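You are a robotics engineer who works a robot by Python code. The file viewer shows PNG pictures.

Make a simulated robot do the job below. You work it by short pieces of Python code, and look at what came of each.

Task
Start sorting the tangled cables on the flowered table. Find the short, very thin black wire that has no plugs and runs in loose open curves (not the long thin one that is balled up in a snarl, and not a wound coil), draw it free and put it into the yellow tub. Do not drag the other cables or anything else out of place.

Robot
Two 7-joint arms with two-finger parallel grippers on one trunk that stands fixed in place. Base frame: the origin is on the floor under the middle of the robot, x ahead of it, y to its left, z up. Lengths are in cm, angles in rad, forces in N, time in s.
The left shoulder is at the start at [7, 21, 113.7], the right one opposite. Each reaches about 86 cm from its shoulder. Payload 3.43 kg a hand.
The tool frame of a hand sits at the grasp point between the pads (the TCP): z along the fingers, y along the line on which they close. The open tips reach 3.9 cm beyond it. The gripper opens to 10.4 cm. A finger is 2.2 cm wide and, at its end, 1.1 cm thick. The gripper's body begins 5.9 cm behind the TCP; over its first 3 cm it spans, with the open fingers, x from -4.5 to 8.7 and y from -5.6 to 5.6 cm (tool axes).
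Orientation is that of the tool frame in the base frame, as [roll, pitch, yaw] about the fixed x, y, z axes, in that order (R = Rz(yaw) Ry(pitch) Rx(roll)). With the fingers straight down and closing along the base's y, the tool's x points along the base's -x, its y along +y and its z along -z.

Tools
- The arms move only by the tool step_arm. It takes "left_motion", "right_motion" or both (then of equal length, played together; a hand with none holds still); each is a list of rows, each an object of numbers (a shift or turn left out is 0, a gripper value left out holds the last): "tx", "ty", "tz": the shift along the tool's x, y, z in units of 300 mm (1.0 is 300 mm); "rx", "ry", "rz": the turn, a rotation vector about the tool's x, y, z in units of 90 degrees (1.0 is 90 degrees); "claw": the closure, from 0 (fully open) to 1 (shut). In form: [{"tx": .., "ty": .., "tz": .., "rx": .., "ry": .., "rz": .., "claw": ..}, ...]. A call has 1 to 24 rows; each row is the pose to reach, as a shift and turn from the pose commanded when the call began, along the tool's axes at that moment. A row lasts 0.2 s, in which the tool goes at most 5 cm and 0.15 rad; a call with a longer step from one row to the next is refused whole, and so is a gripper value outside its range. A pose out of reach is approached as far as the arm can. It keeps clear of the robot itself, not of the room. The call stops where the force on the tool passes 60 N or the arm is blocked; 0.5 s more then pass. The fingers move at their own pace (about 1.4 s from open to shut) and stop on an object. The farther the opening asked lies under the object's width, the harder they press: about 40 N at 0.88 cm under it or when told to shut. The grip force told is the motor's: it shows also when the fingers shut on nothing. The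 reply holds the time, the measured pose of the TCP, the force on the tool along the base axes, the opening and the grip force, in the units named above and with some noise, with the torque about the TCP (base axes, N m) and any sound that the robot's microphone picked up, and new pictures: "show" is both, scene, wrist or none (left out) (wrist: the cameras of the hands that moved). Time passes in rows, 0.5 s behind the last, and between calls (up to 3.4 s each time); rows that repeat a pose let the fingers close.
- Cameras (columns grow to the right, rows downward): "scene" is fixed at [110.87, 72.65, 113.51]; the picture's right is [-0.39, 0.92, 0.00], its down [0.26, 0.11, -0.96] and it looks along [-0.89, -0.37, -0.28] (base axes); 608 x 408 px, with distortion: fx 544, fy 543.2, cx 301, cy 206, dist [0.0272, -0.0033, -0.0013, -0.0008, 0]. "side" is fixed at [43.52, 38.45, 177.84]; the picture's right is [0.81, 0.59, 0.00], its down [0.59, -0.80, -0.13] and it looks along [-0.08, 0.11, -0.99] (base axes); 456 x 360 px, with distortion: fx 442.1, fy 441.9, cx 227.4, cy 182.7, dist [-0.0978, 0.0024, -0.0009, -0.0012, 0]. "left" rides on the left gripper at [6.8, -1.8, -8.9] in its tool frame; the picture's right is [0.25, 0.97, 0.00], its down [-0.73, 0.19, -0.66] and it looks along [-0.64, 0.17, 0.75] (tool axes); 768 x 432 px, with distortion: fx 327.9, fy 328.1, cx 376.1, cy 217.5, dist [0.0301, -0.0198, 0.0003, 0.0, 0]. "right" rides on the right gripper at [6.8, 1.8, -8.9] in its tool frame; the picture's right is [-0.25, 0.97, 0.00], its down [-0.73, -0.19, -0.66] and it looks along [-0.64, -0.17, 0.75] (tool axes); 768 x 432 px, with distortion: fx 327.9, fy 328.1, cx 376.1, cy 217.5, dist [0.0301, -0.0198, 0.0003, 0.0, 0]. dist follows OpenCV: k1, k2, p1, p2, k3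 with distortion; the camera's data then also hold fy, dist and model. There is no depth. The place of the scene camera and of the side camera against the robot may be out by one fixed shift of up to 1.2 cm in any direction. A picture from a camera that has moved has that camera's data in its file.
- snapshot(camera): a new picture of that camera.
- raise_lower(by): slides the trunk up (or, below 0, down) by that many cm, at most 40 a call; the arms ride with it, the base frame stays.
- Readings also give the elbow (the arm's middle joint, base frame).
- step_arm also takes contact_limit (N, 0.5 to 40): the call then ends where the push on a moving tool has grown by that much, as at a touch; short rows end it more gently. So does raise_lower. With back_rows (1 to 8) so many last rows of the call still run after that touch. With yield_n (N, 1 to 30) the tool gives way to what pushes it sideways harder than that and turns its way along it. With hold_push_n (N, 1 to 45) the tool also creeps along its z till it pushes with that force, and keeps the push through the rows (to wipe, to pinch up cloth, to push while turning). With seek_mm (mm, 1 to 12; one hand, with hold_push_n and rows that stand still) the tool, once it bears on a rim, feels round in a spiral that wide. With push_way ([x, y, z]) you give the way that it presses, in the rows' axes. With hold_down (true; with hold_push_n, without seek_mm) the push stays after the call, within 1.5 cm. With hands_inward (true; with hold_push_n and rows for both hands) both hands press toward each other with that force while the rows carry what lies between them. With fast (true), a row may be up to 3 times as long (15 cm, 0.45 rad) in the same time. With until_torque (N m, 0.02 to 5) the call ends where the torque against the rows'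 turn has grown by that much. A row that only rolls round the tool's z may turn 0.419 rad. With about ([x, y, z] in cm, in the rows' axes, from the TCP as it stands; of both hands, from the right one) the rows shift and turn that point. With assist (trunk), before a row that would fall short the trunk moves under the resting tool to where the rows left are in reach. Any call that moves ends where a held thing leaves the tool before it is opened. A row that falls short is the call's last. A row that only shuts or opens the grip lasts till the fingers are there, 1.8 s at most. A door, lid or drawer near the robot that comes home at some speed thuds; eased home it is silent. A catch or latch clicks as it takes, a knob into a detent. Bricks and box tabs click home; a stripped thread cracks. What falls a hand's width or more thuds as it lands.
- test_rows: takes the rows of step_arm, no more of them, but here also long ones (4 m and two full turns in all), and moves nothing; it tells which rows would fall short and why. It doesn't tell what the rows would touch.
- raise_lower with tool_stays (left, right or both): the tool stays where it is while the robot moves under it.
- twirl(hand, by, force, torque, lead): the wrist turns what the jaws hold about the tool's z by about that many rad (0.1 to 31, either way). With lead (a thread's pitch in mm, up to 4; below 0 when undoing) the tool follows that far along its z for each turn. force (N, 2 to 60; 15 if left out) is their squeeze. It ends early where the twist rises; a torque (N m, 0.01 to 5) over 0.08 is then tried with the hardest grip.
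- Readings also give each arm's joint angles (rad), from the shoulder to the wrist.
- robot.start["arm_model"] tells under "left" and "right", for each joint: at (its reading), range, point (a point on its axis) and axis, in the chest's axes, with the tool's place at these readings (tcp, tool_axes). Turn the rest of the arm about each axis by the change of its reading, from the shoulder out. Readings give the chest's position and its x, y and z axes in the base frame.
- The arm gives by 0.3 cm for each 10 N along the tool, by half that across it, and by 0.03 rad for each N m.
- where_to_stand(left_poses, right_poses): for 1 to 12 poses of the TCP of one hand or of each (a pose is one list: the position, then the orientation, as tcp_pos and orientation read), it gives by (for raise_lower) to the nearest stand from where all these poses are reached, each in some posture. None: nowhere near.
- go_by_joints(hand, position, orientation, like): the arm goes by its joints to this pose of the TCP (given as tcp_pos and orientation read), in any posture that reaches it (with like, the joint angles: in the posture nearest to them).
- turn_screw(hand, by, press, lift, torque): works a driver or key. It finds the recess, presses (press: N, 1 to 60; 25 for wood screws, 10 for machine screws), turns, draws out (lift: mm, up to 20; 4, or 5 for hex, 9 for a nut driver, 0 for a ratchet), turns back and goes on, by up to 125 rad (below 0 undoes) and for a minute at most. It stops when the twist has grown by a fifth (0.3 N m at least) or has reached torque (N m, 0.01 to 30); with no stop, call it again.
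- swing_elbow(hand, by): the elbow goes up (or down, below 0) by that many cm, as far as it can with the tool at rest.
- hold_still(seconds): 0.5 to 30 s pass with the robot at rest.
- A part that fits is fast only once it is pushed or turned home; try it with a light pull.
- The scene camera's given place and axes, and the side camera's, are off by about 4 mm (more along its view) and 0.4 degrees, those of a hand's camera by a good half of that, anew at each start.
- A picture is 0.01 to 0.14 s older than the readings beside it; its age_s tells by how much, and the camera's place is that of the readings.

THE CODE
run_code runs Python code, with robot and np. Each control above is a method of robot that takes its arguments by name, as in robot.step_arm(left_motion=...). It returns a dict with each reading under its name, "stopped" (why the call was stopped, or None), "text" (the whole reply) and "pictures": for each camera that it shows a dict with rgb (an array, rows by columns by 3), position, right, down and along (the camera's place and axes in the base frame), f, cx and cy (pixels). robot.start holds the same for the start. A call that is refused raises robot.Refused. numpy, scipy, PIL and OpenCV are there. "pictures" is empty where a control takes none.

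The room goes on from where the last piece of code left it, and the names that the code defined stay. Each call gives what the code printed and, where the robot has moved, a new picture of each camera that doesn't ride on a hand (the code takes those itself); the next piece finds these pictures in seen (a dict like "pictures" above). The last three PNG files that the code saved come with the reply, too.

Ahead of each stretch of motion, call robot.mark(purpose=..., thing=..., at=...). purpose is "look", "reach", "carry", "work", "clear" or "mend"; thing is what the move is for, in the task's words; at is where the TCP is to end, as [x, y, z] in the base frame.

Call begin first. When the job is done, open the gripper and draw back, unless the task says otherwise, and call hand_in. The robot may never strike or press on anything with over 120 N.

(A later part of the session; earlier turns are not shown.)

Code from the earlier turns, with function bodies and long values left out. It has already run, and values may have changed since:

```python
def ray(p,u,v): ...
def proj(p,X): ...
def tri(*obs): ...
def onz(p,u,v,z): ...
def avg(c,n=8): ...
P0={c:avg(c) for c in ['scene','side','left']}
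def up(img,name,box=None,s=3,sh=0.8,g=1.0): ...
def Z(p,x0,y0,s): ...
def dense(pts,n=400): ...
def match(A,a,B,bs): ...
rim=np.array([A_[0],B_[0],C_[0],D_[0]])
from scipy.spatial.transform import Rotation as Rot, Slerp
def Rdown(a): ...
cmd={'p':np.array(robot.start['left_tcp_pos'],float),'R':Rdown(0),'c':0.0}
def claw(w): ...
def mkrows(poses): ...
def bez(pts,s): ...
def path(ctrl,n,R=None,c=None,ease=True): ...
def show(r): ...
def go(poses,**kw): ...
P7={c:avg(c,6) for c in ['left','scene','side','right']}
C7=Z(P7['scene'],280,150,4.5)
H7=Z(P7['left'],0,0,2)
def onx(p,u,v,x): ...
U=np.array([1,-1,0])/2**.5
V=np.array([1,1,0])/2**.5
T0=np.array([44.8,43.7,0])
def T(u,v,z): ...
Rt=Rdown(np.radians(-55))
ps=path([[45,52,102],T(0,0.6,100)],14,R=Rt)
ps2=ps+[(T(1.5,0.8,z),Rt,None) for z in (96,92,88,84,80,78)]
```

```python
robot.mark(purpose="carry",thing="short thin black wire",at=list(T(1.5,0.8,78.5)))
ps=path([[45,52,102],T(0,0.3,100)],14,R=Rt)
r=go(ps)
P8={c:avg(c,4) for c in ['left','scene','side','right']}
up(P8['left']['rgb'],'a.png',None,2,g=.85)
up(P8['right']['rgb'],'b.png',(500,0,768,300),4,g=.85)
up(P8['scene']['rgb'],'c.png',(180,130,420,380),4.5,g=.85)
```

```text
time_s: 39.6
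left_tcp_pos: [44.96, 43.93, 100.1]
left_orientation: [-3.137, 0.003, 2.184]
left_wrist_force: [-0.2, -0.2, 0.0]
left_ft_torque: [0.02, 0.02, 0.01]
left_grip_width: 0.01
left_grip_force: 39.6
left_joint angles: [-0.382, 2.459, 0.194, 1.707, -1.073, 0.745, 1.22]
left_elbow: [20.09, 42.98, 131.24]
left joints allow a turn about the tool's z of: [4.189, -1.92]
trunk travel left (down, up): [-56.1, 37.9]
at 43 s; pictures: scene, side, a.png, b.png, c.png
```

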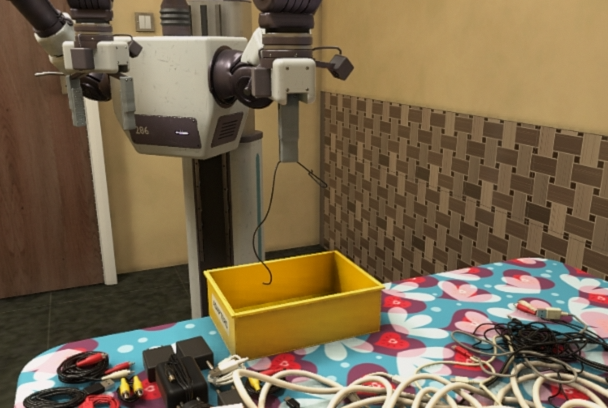

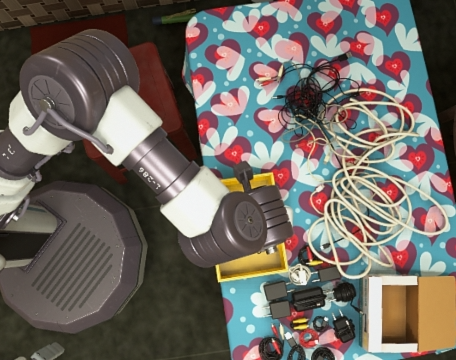

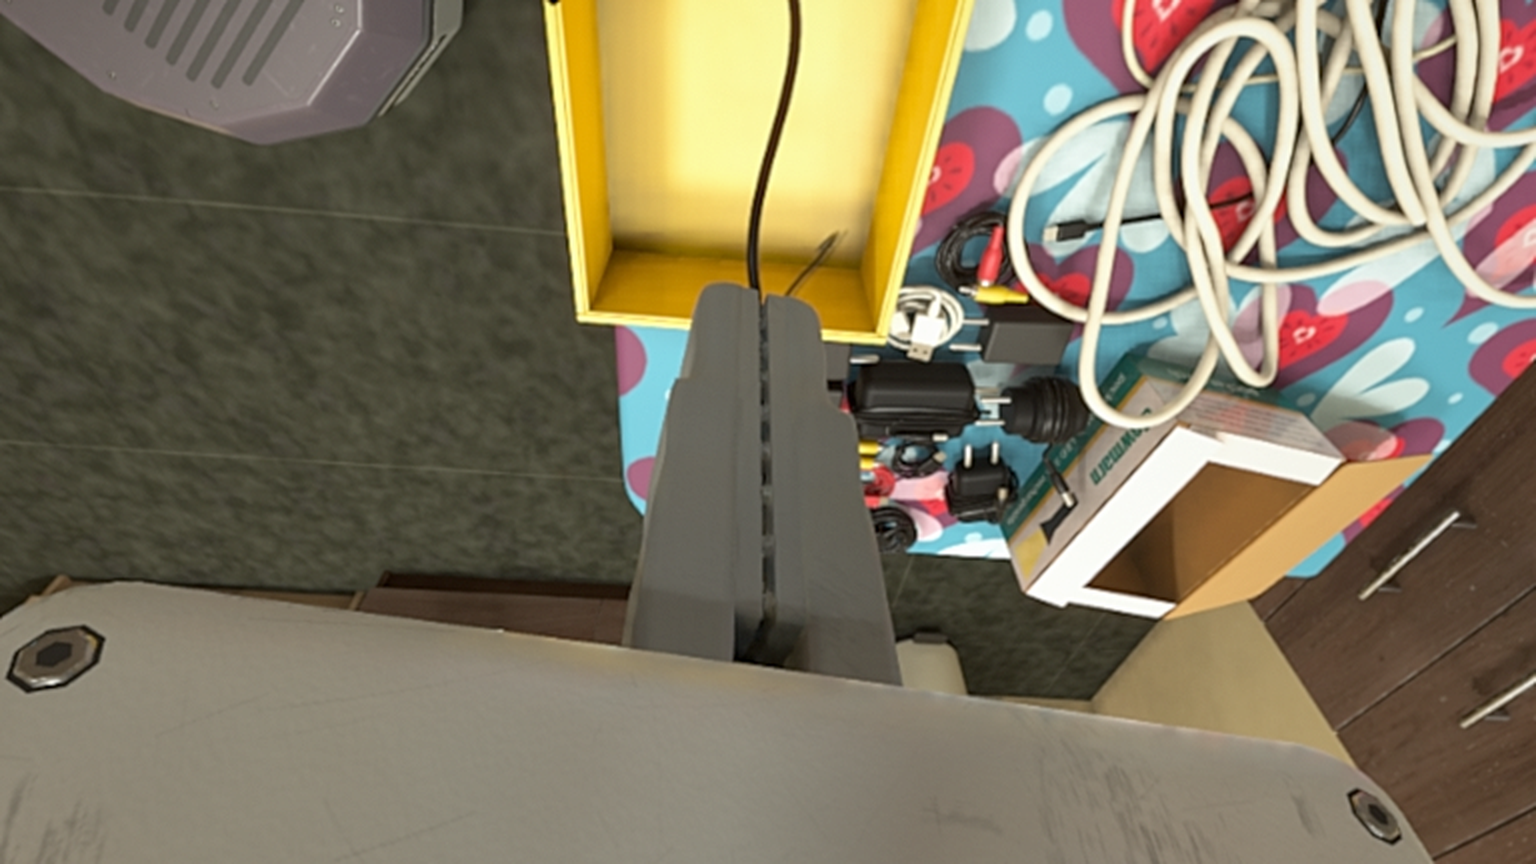

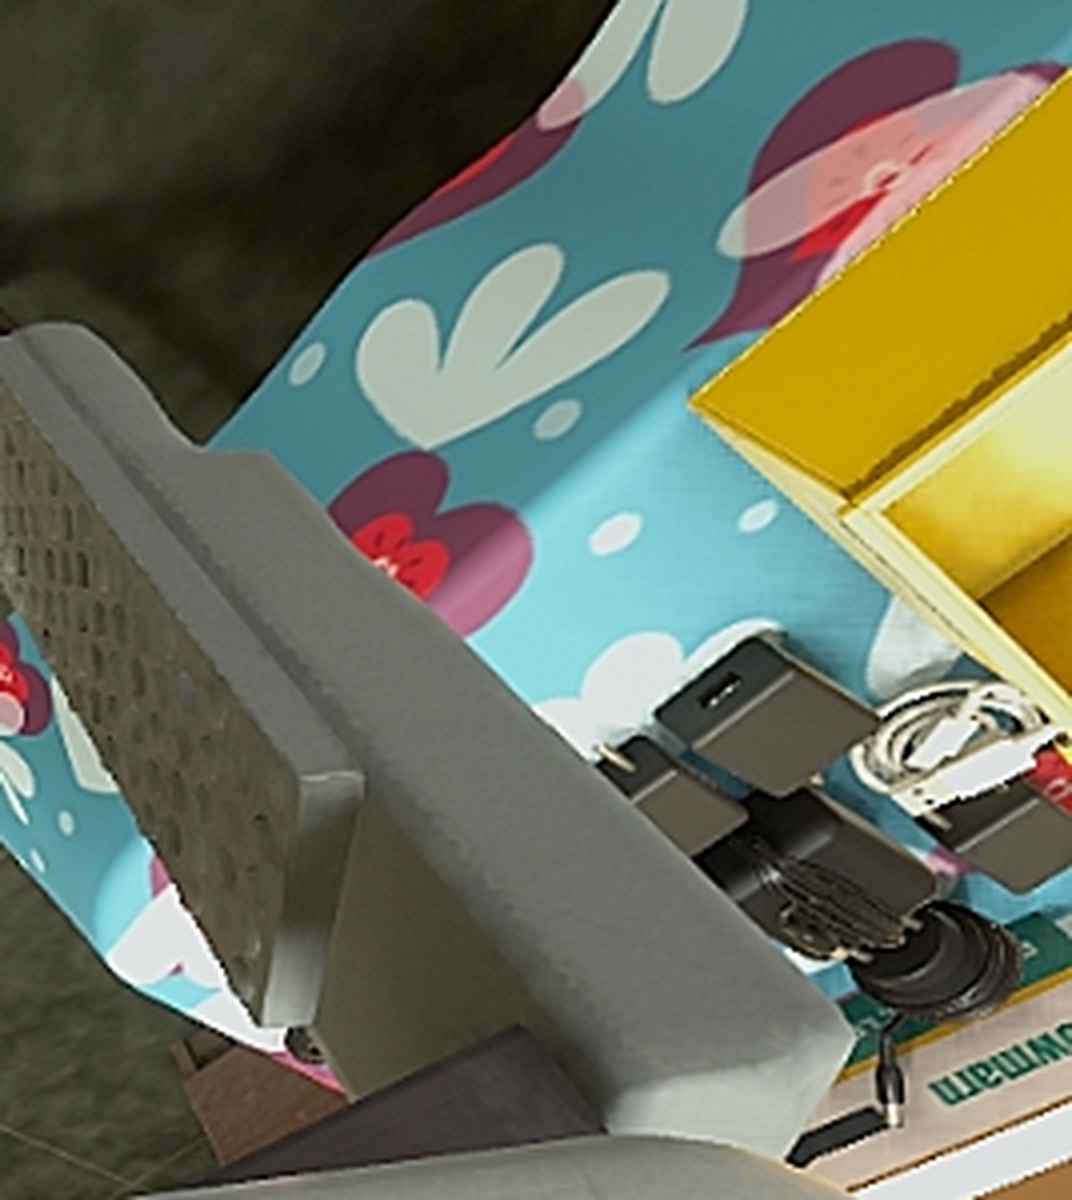

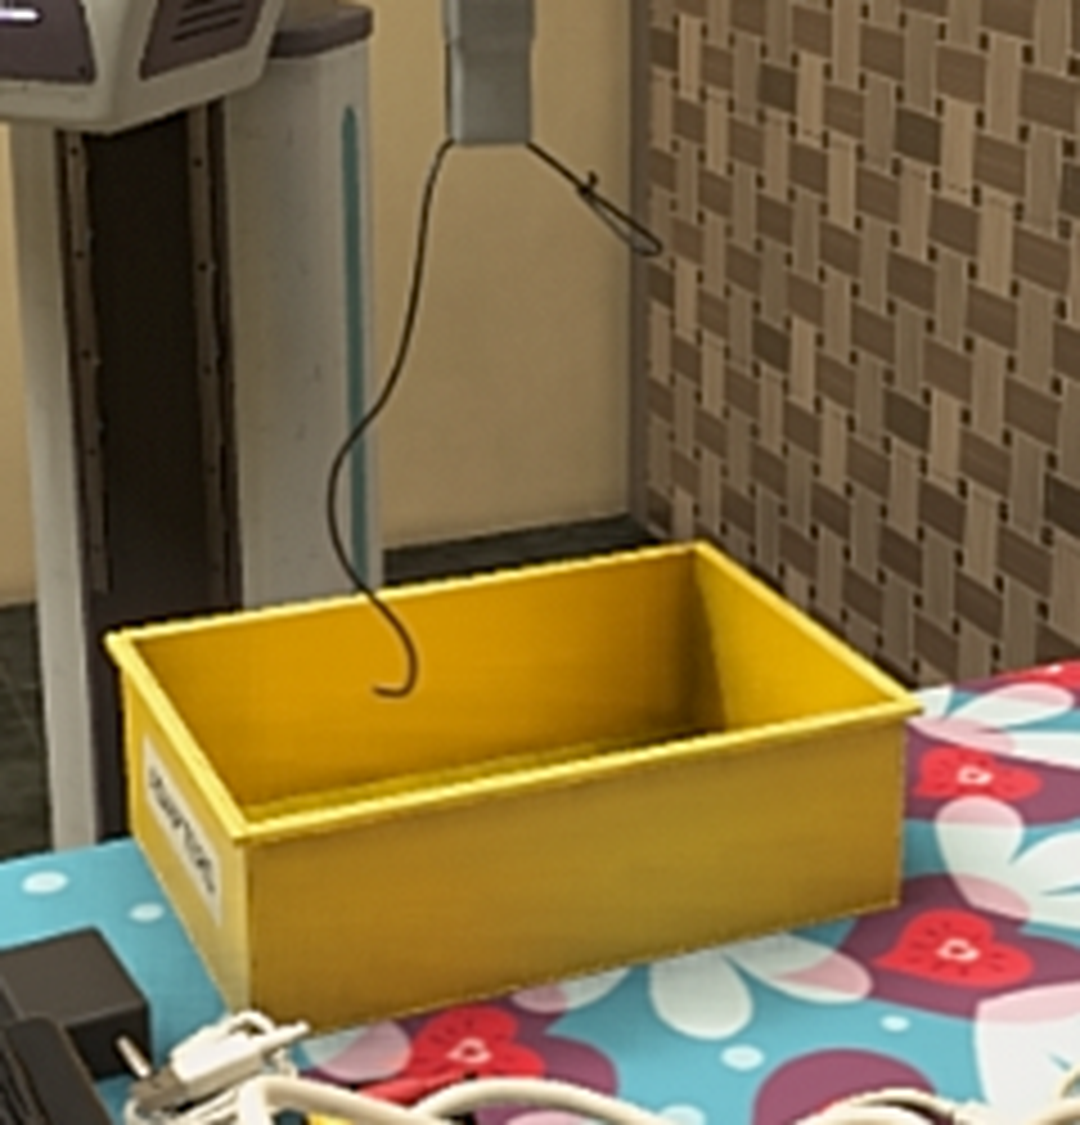

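```python
C8=Z(P8['scene'],180,130,4.5);H8=Z(P8['left'],0,0,2)
t7=np.array([45.35,59.43,100.03]);t8=np.array([44.96,43.93,100.1]);Rz=Rot.from_euler('z',2.184-3.14)
v7=dict(P7['scene']);v7['position']=Rz.apply(v7['position']-t7)+t8
for k in ['right','down','along']: v7[k]=Rz.apply(v7[k])
V7=Z(v7,280,150,4.5)
def uv(X): X=np.array(X);return np.round([(X-T0)@U,(X-T0)@V,X[2]],1)
for nm,a,b in [('grip',(551,95),(450,140)),('near tip',(413,146),(582,192)),('near bend',(560,180),(660,248)),('mid',(627,340),(395,375)),('m2',(583,500),(331,510)),('low',(683,680),(412,675)),('end',(660,705),(376,690))]:
    X,e=tri(V7(*a),C8(*b));print(nm,uv(X),e)
print('low via hand',uv(tri(H8(835,235),C8(412,675))[0]))
print('rim',[uv(x) for x in rim], uv(onz(*H8(578,322),81)),uv(onz(*H8(888,343),81)))
```

```text
grip [ 1.7 -0.3 99.2] [0.2, 0.2]
near tip [-4.4 -4.5 96.2] [0.16, 0.16]
near bend [-5.2 -0.2 95.2] [0.14, 0.14]
mid [ 4.3  2.1 93.1] [0.42, 0.42]
m2 [ 6.   1.3 89.1] [0.58, 0.58]
low [ 4.7  4.1 84.1] [0.08, 0.08]
end [ 5.6  3.6 83.7] [0.17, 0.17]
low via hand [ 4.2  3.7 83.7]
rim [array([10.9, -7.7, 81.4]), array([10.8,  7.3, 81.4]), array([-10.7,   7.4,  81.8]), array([-10.7,  -7.8,  81.9])] [10.6 -7.5 81. ] [10.5  7.9 81. ]
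at 43 s; pictures: none, as the robot has not moved
```

```python
end=T(-2,0.2,78.3)
robot.mark(purpose="carry",thing="short thin black wire",at=list(end))
ps=path([T(0,0.2,88),end],15)
r=go(ps)
P9={c:avg(c,4) for c in ['left','scene','side']}
up(P9['left']['rgb'],'a.png',None,2,g=.85)
up(P9['side']['rgb'],'b.png',(190,160,310,300),7,g=.85)
up(P9['scene']['rgb'],'c.png',(180,190,420,380),5,g=.85)
```

```text
time_s: 46.9
left_tcp_pos: [43.38, 45.04, 78.27]
left_orientation: [-3.137, 0.003, 2.186]
left_wrist_force: [0.6, 0.2, -0.6]
left_ft_torque: [-0.01, 0.04, 0.0]
left_grip_width: 0.01
left_grip_force: 39.3
left_joint angles: [-0.806, 2.224, 0.232, 1.826, -0.813, 0.265, 1.323]
left_elbow: [24.82, 48.71, 119.57]
left joints allow a turn about the tool's z of: [4.538, -1.745]
trunk travel left (down, up): [-56.1, 37.9]
at 50 s; pictures: scene, side, a.png, b.png, c.png
```

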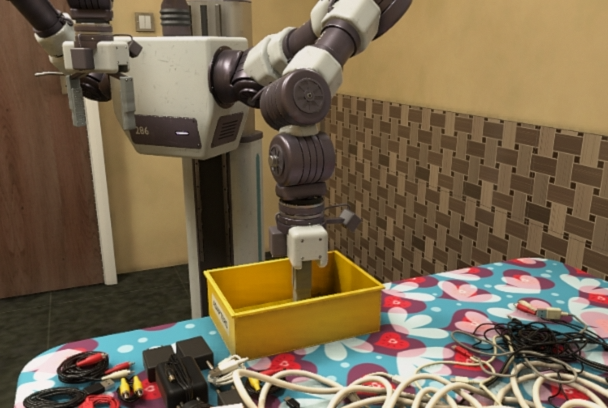

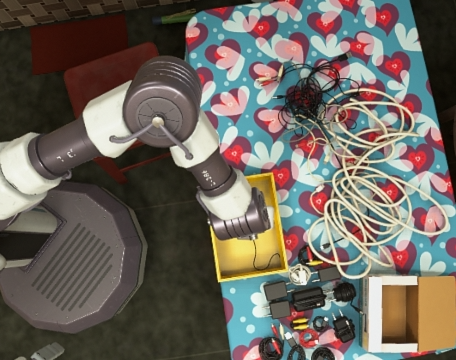

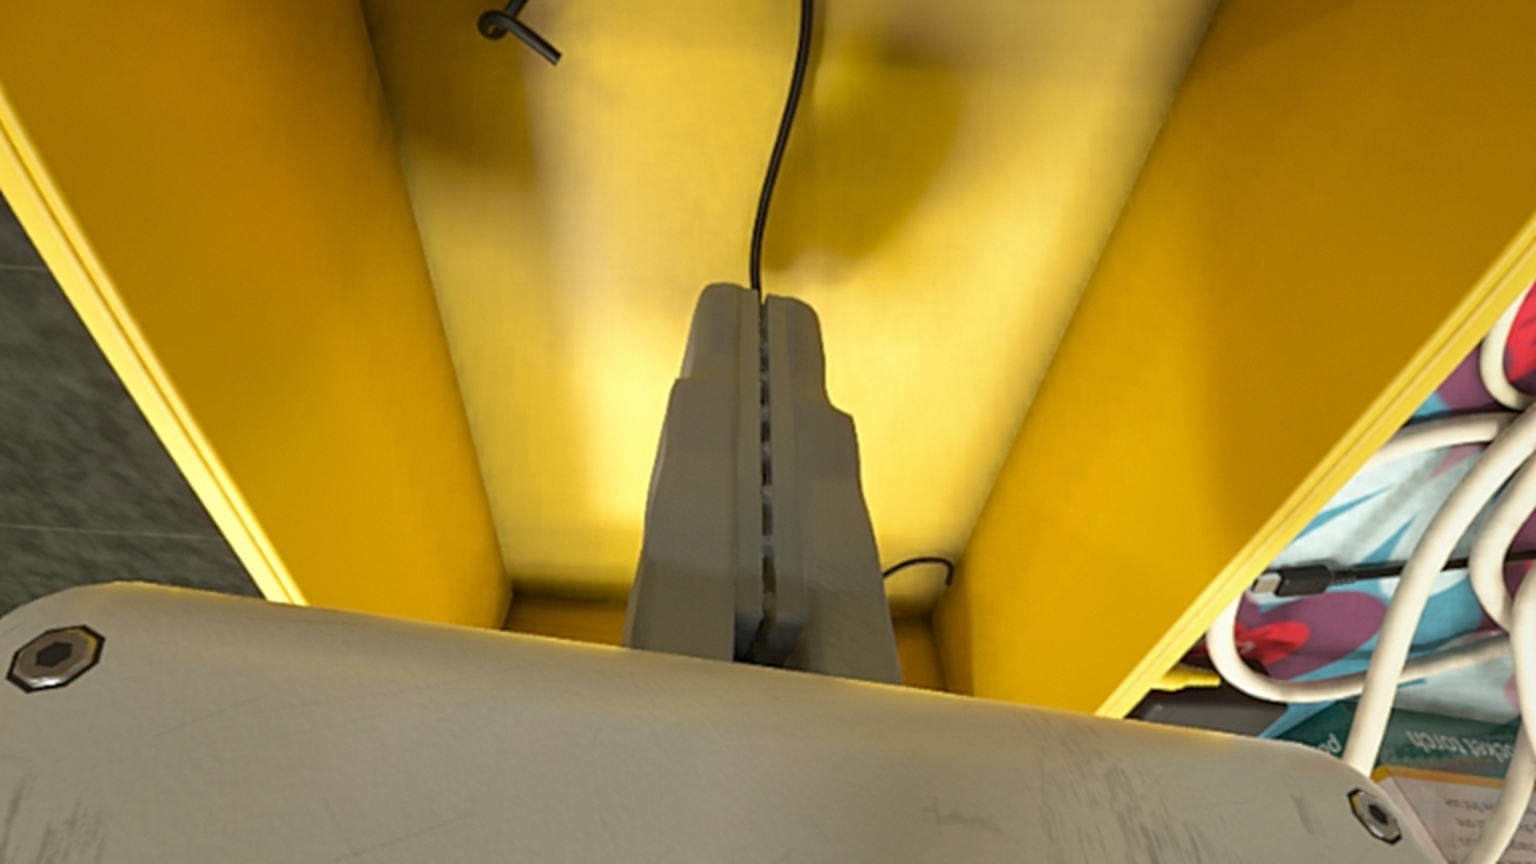

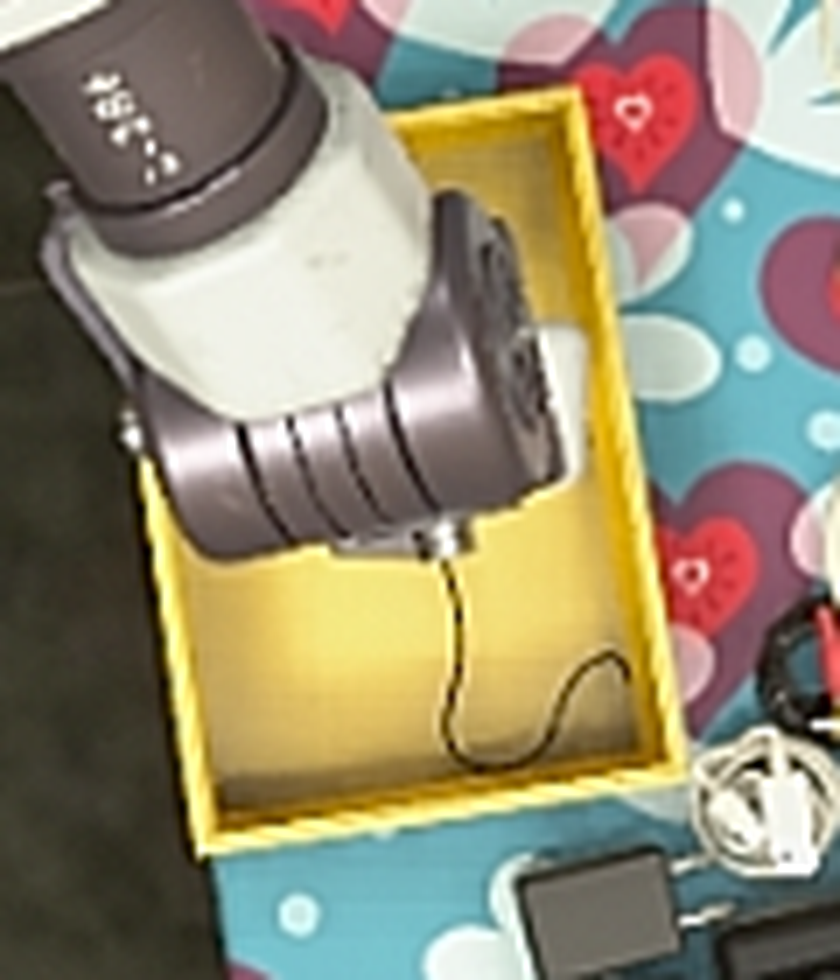

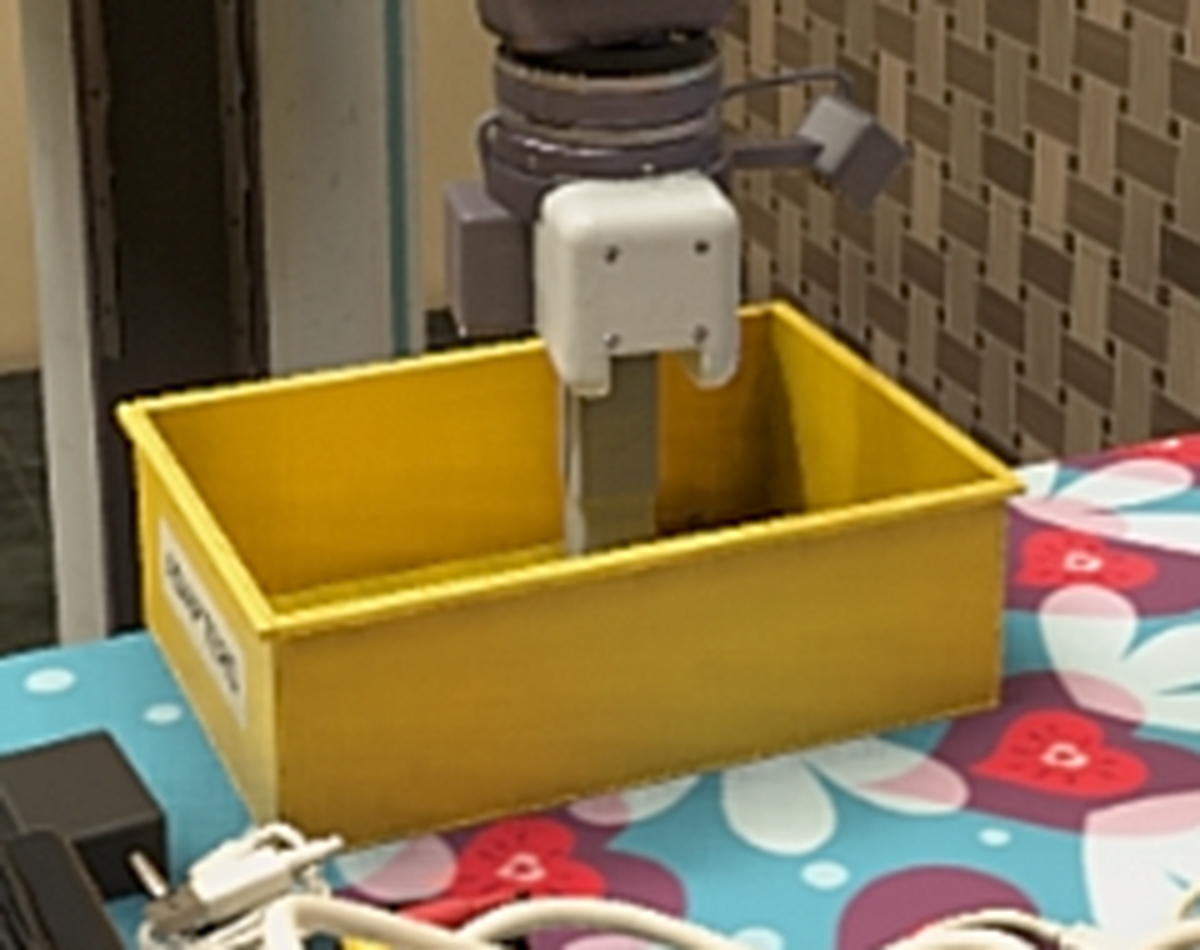

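```python
end=np.array([36,42,99.])
up_=path([cmd['p']+[0,0,14],end],10)
ps=[(cmd['p'],cmd['R'],claw(3.5))]+[(p,R,claw(3.5) if p[2]<86 else 0.0) for p,R,_ in up_]
t=robot.test_rows(left_motion=mkrows(ps))['text'];print(t)
if t.startswith('every row'):
    robot.mark(purpose="clear",thing="short thin black wire",at=list(end))
    r=go(ps)
    PA={c:avg(c,6) for c in ['left','scene','side']}
    up(PA['left']['rgb'],'a.png',None,2,g=.85)
    up(np.hstack([P0['side']['rgb'][40:,190:],PA['side']['rgb'][40:,190:]]),'b.png',None,3.3,g=.85)
    up(np.vstack([P0['scene']['rgb'][230:],PA['scene']['rgb'][230:]]),'c.png',None,2.8,g=.85)
```

```text
every row is in reach
time_s: 56.8
left_tcp_pos: [35.98, 42.05, 99.09]
left_orientation: [-3.137, 0.003, 2.184]
left_wrist_force: [-0.1, 0.0, 0.5]
left_ft_torque: [-0.01, 0.01, 0.03]
left_grip_width: 10.39
left_grip_force: 0.0
left_joint angles: [-0.103, 2.304, 0.168, 2.082, -1.18, 0.632, 1.358]
left_elbow: [12.66, 47.23, 130.31]
left joints allow a turn about the tool's z of: [4.363, -1.571]
trunk travel left (down, up): [-56.1, 37.9]
at 57 s; pictures: scene, side, a.png, b.png, c.png
```

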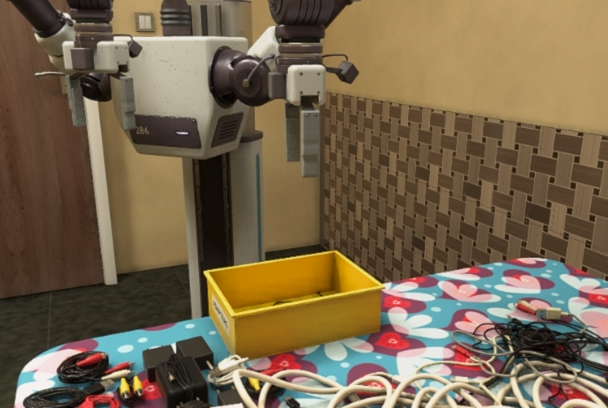

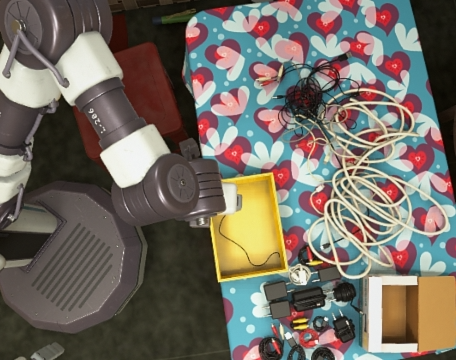

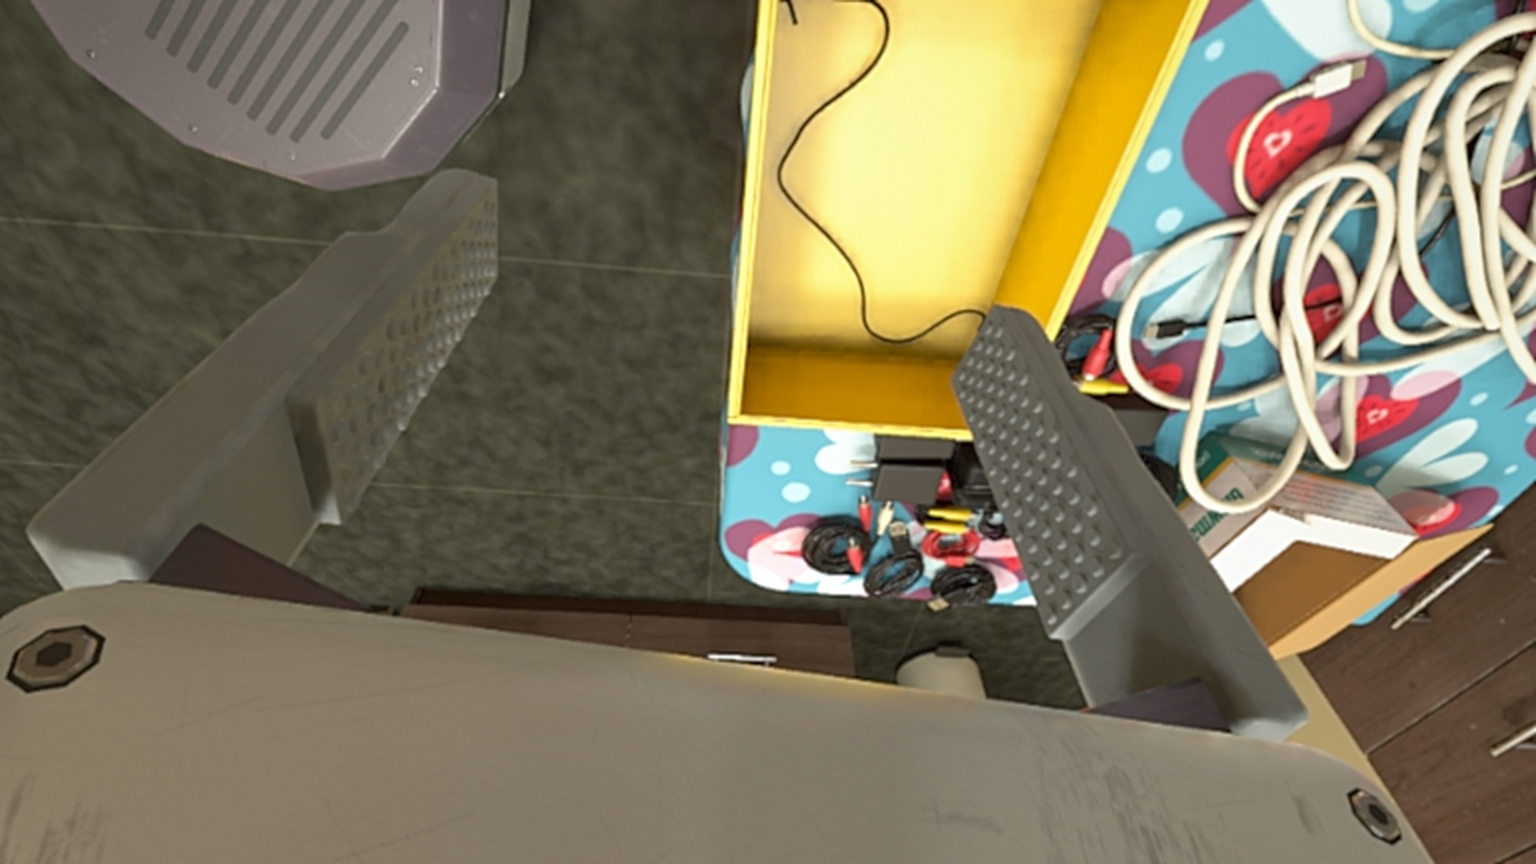

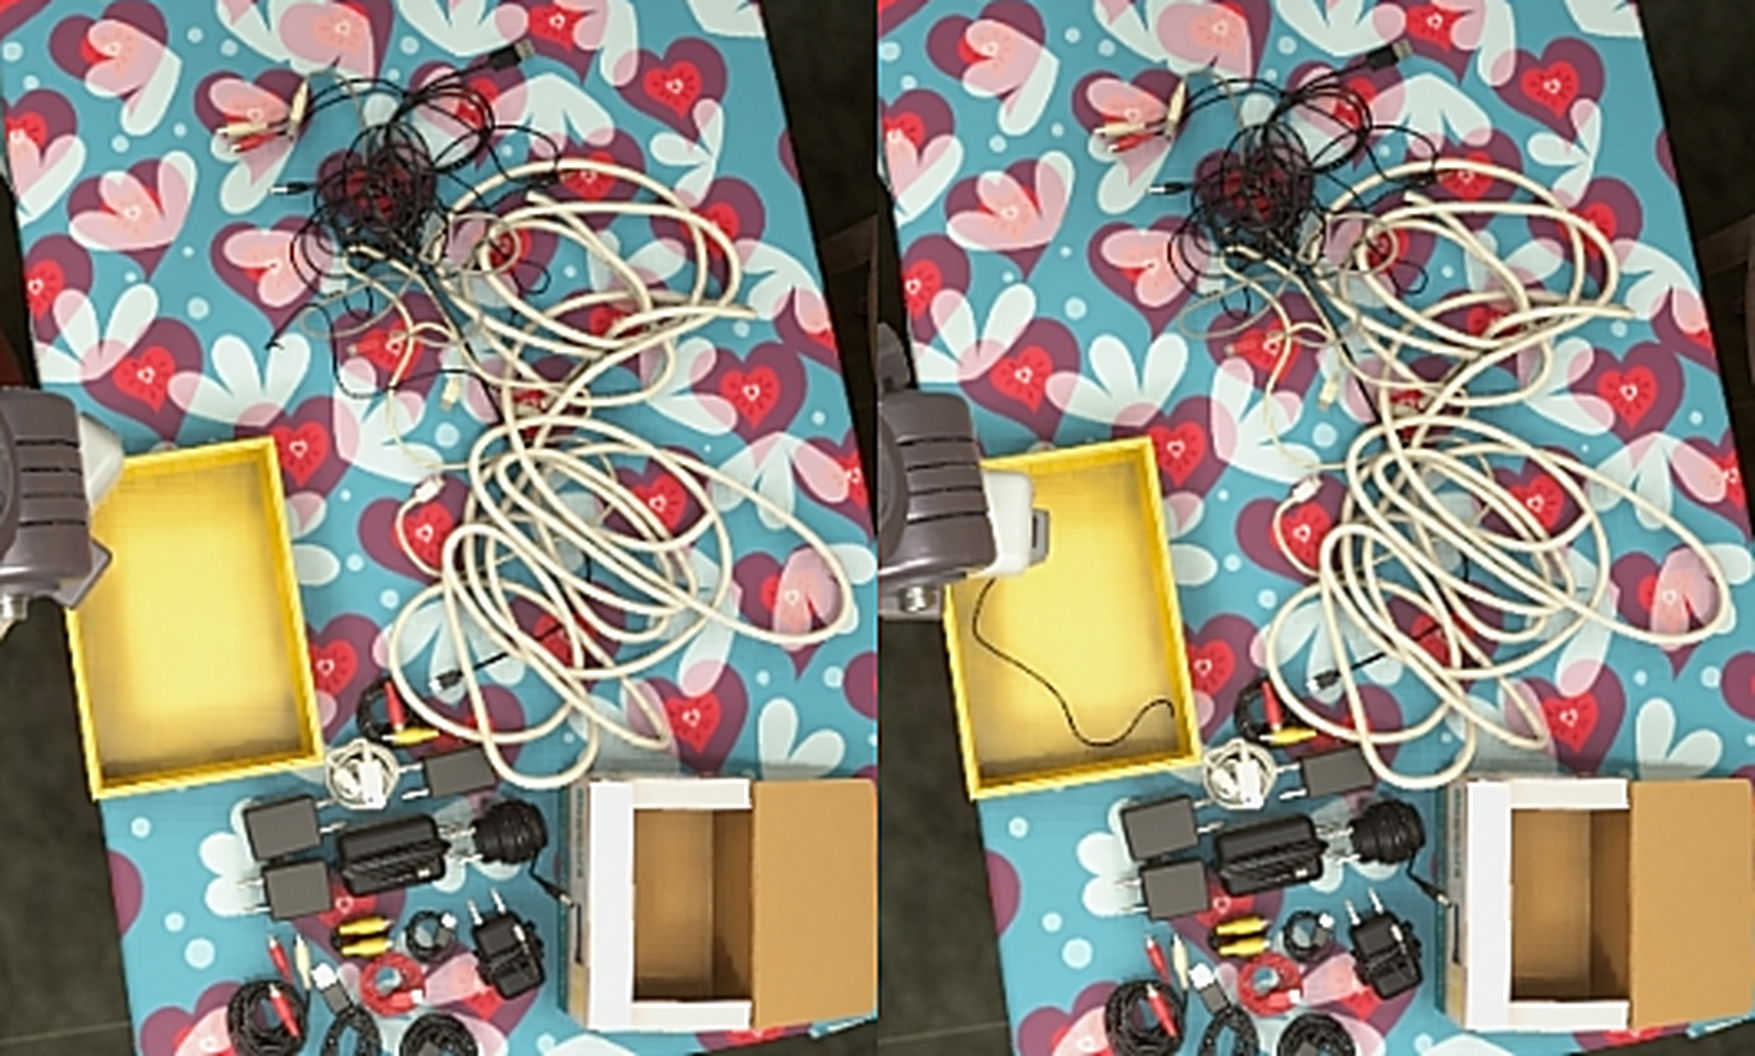

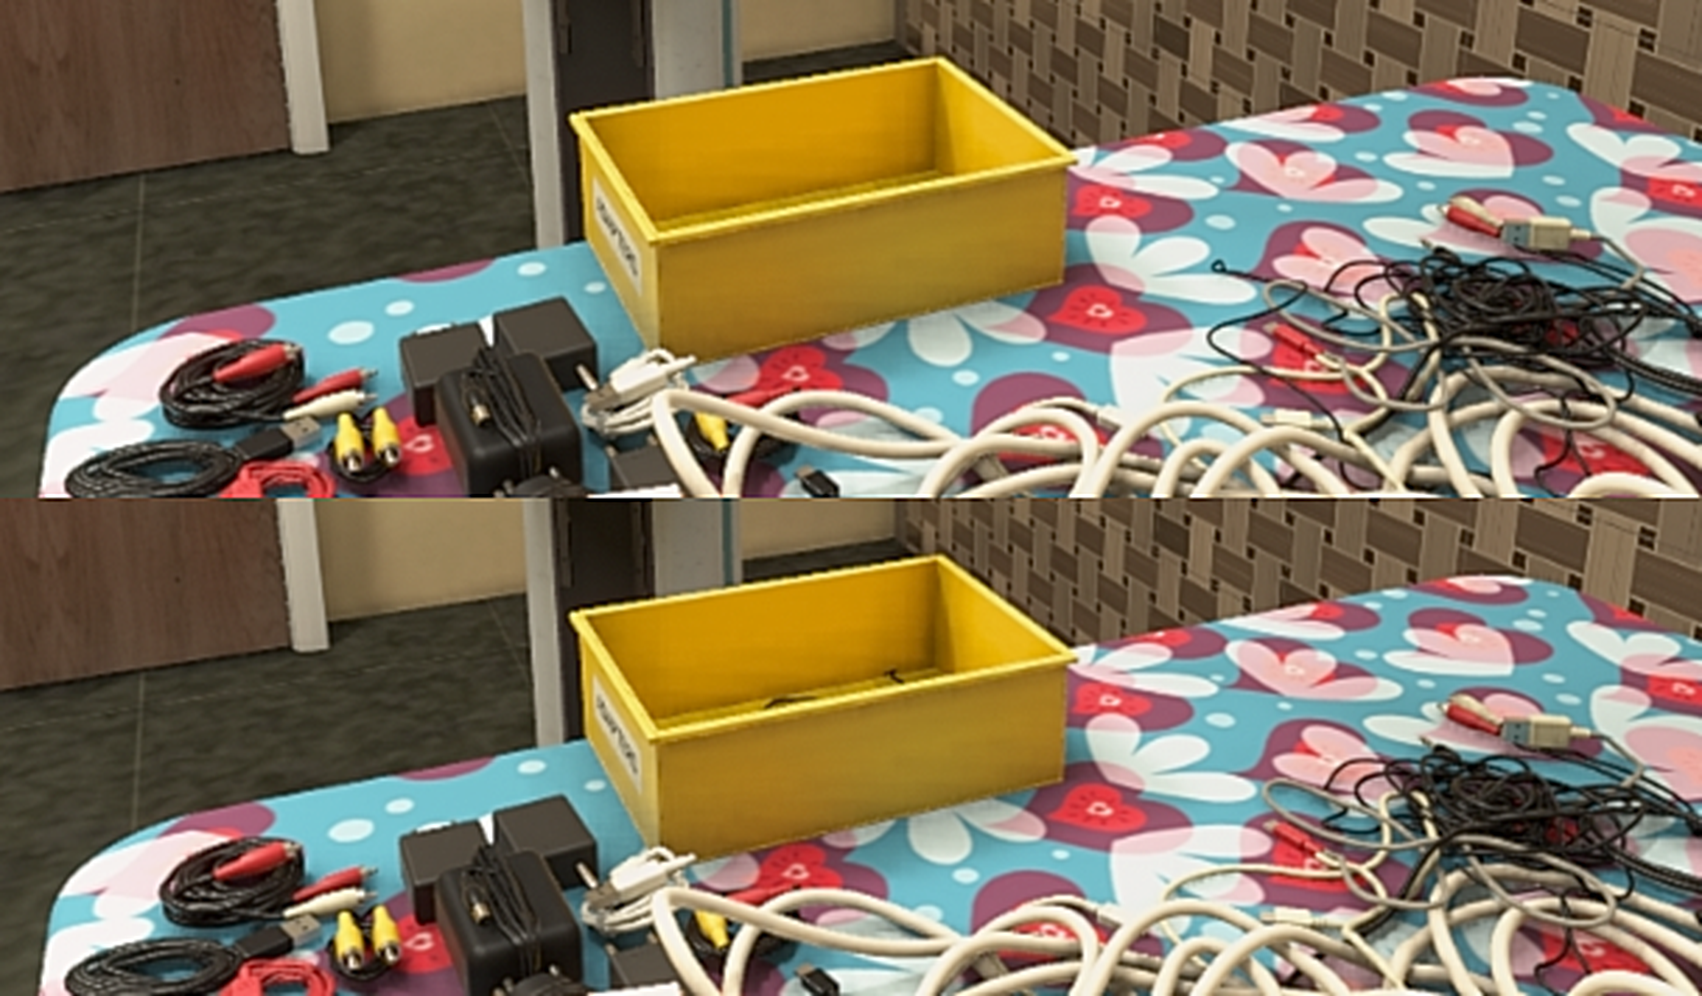

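Request:
hand_in()

```text
Handed in.
```

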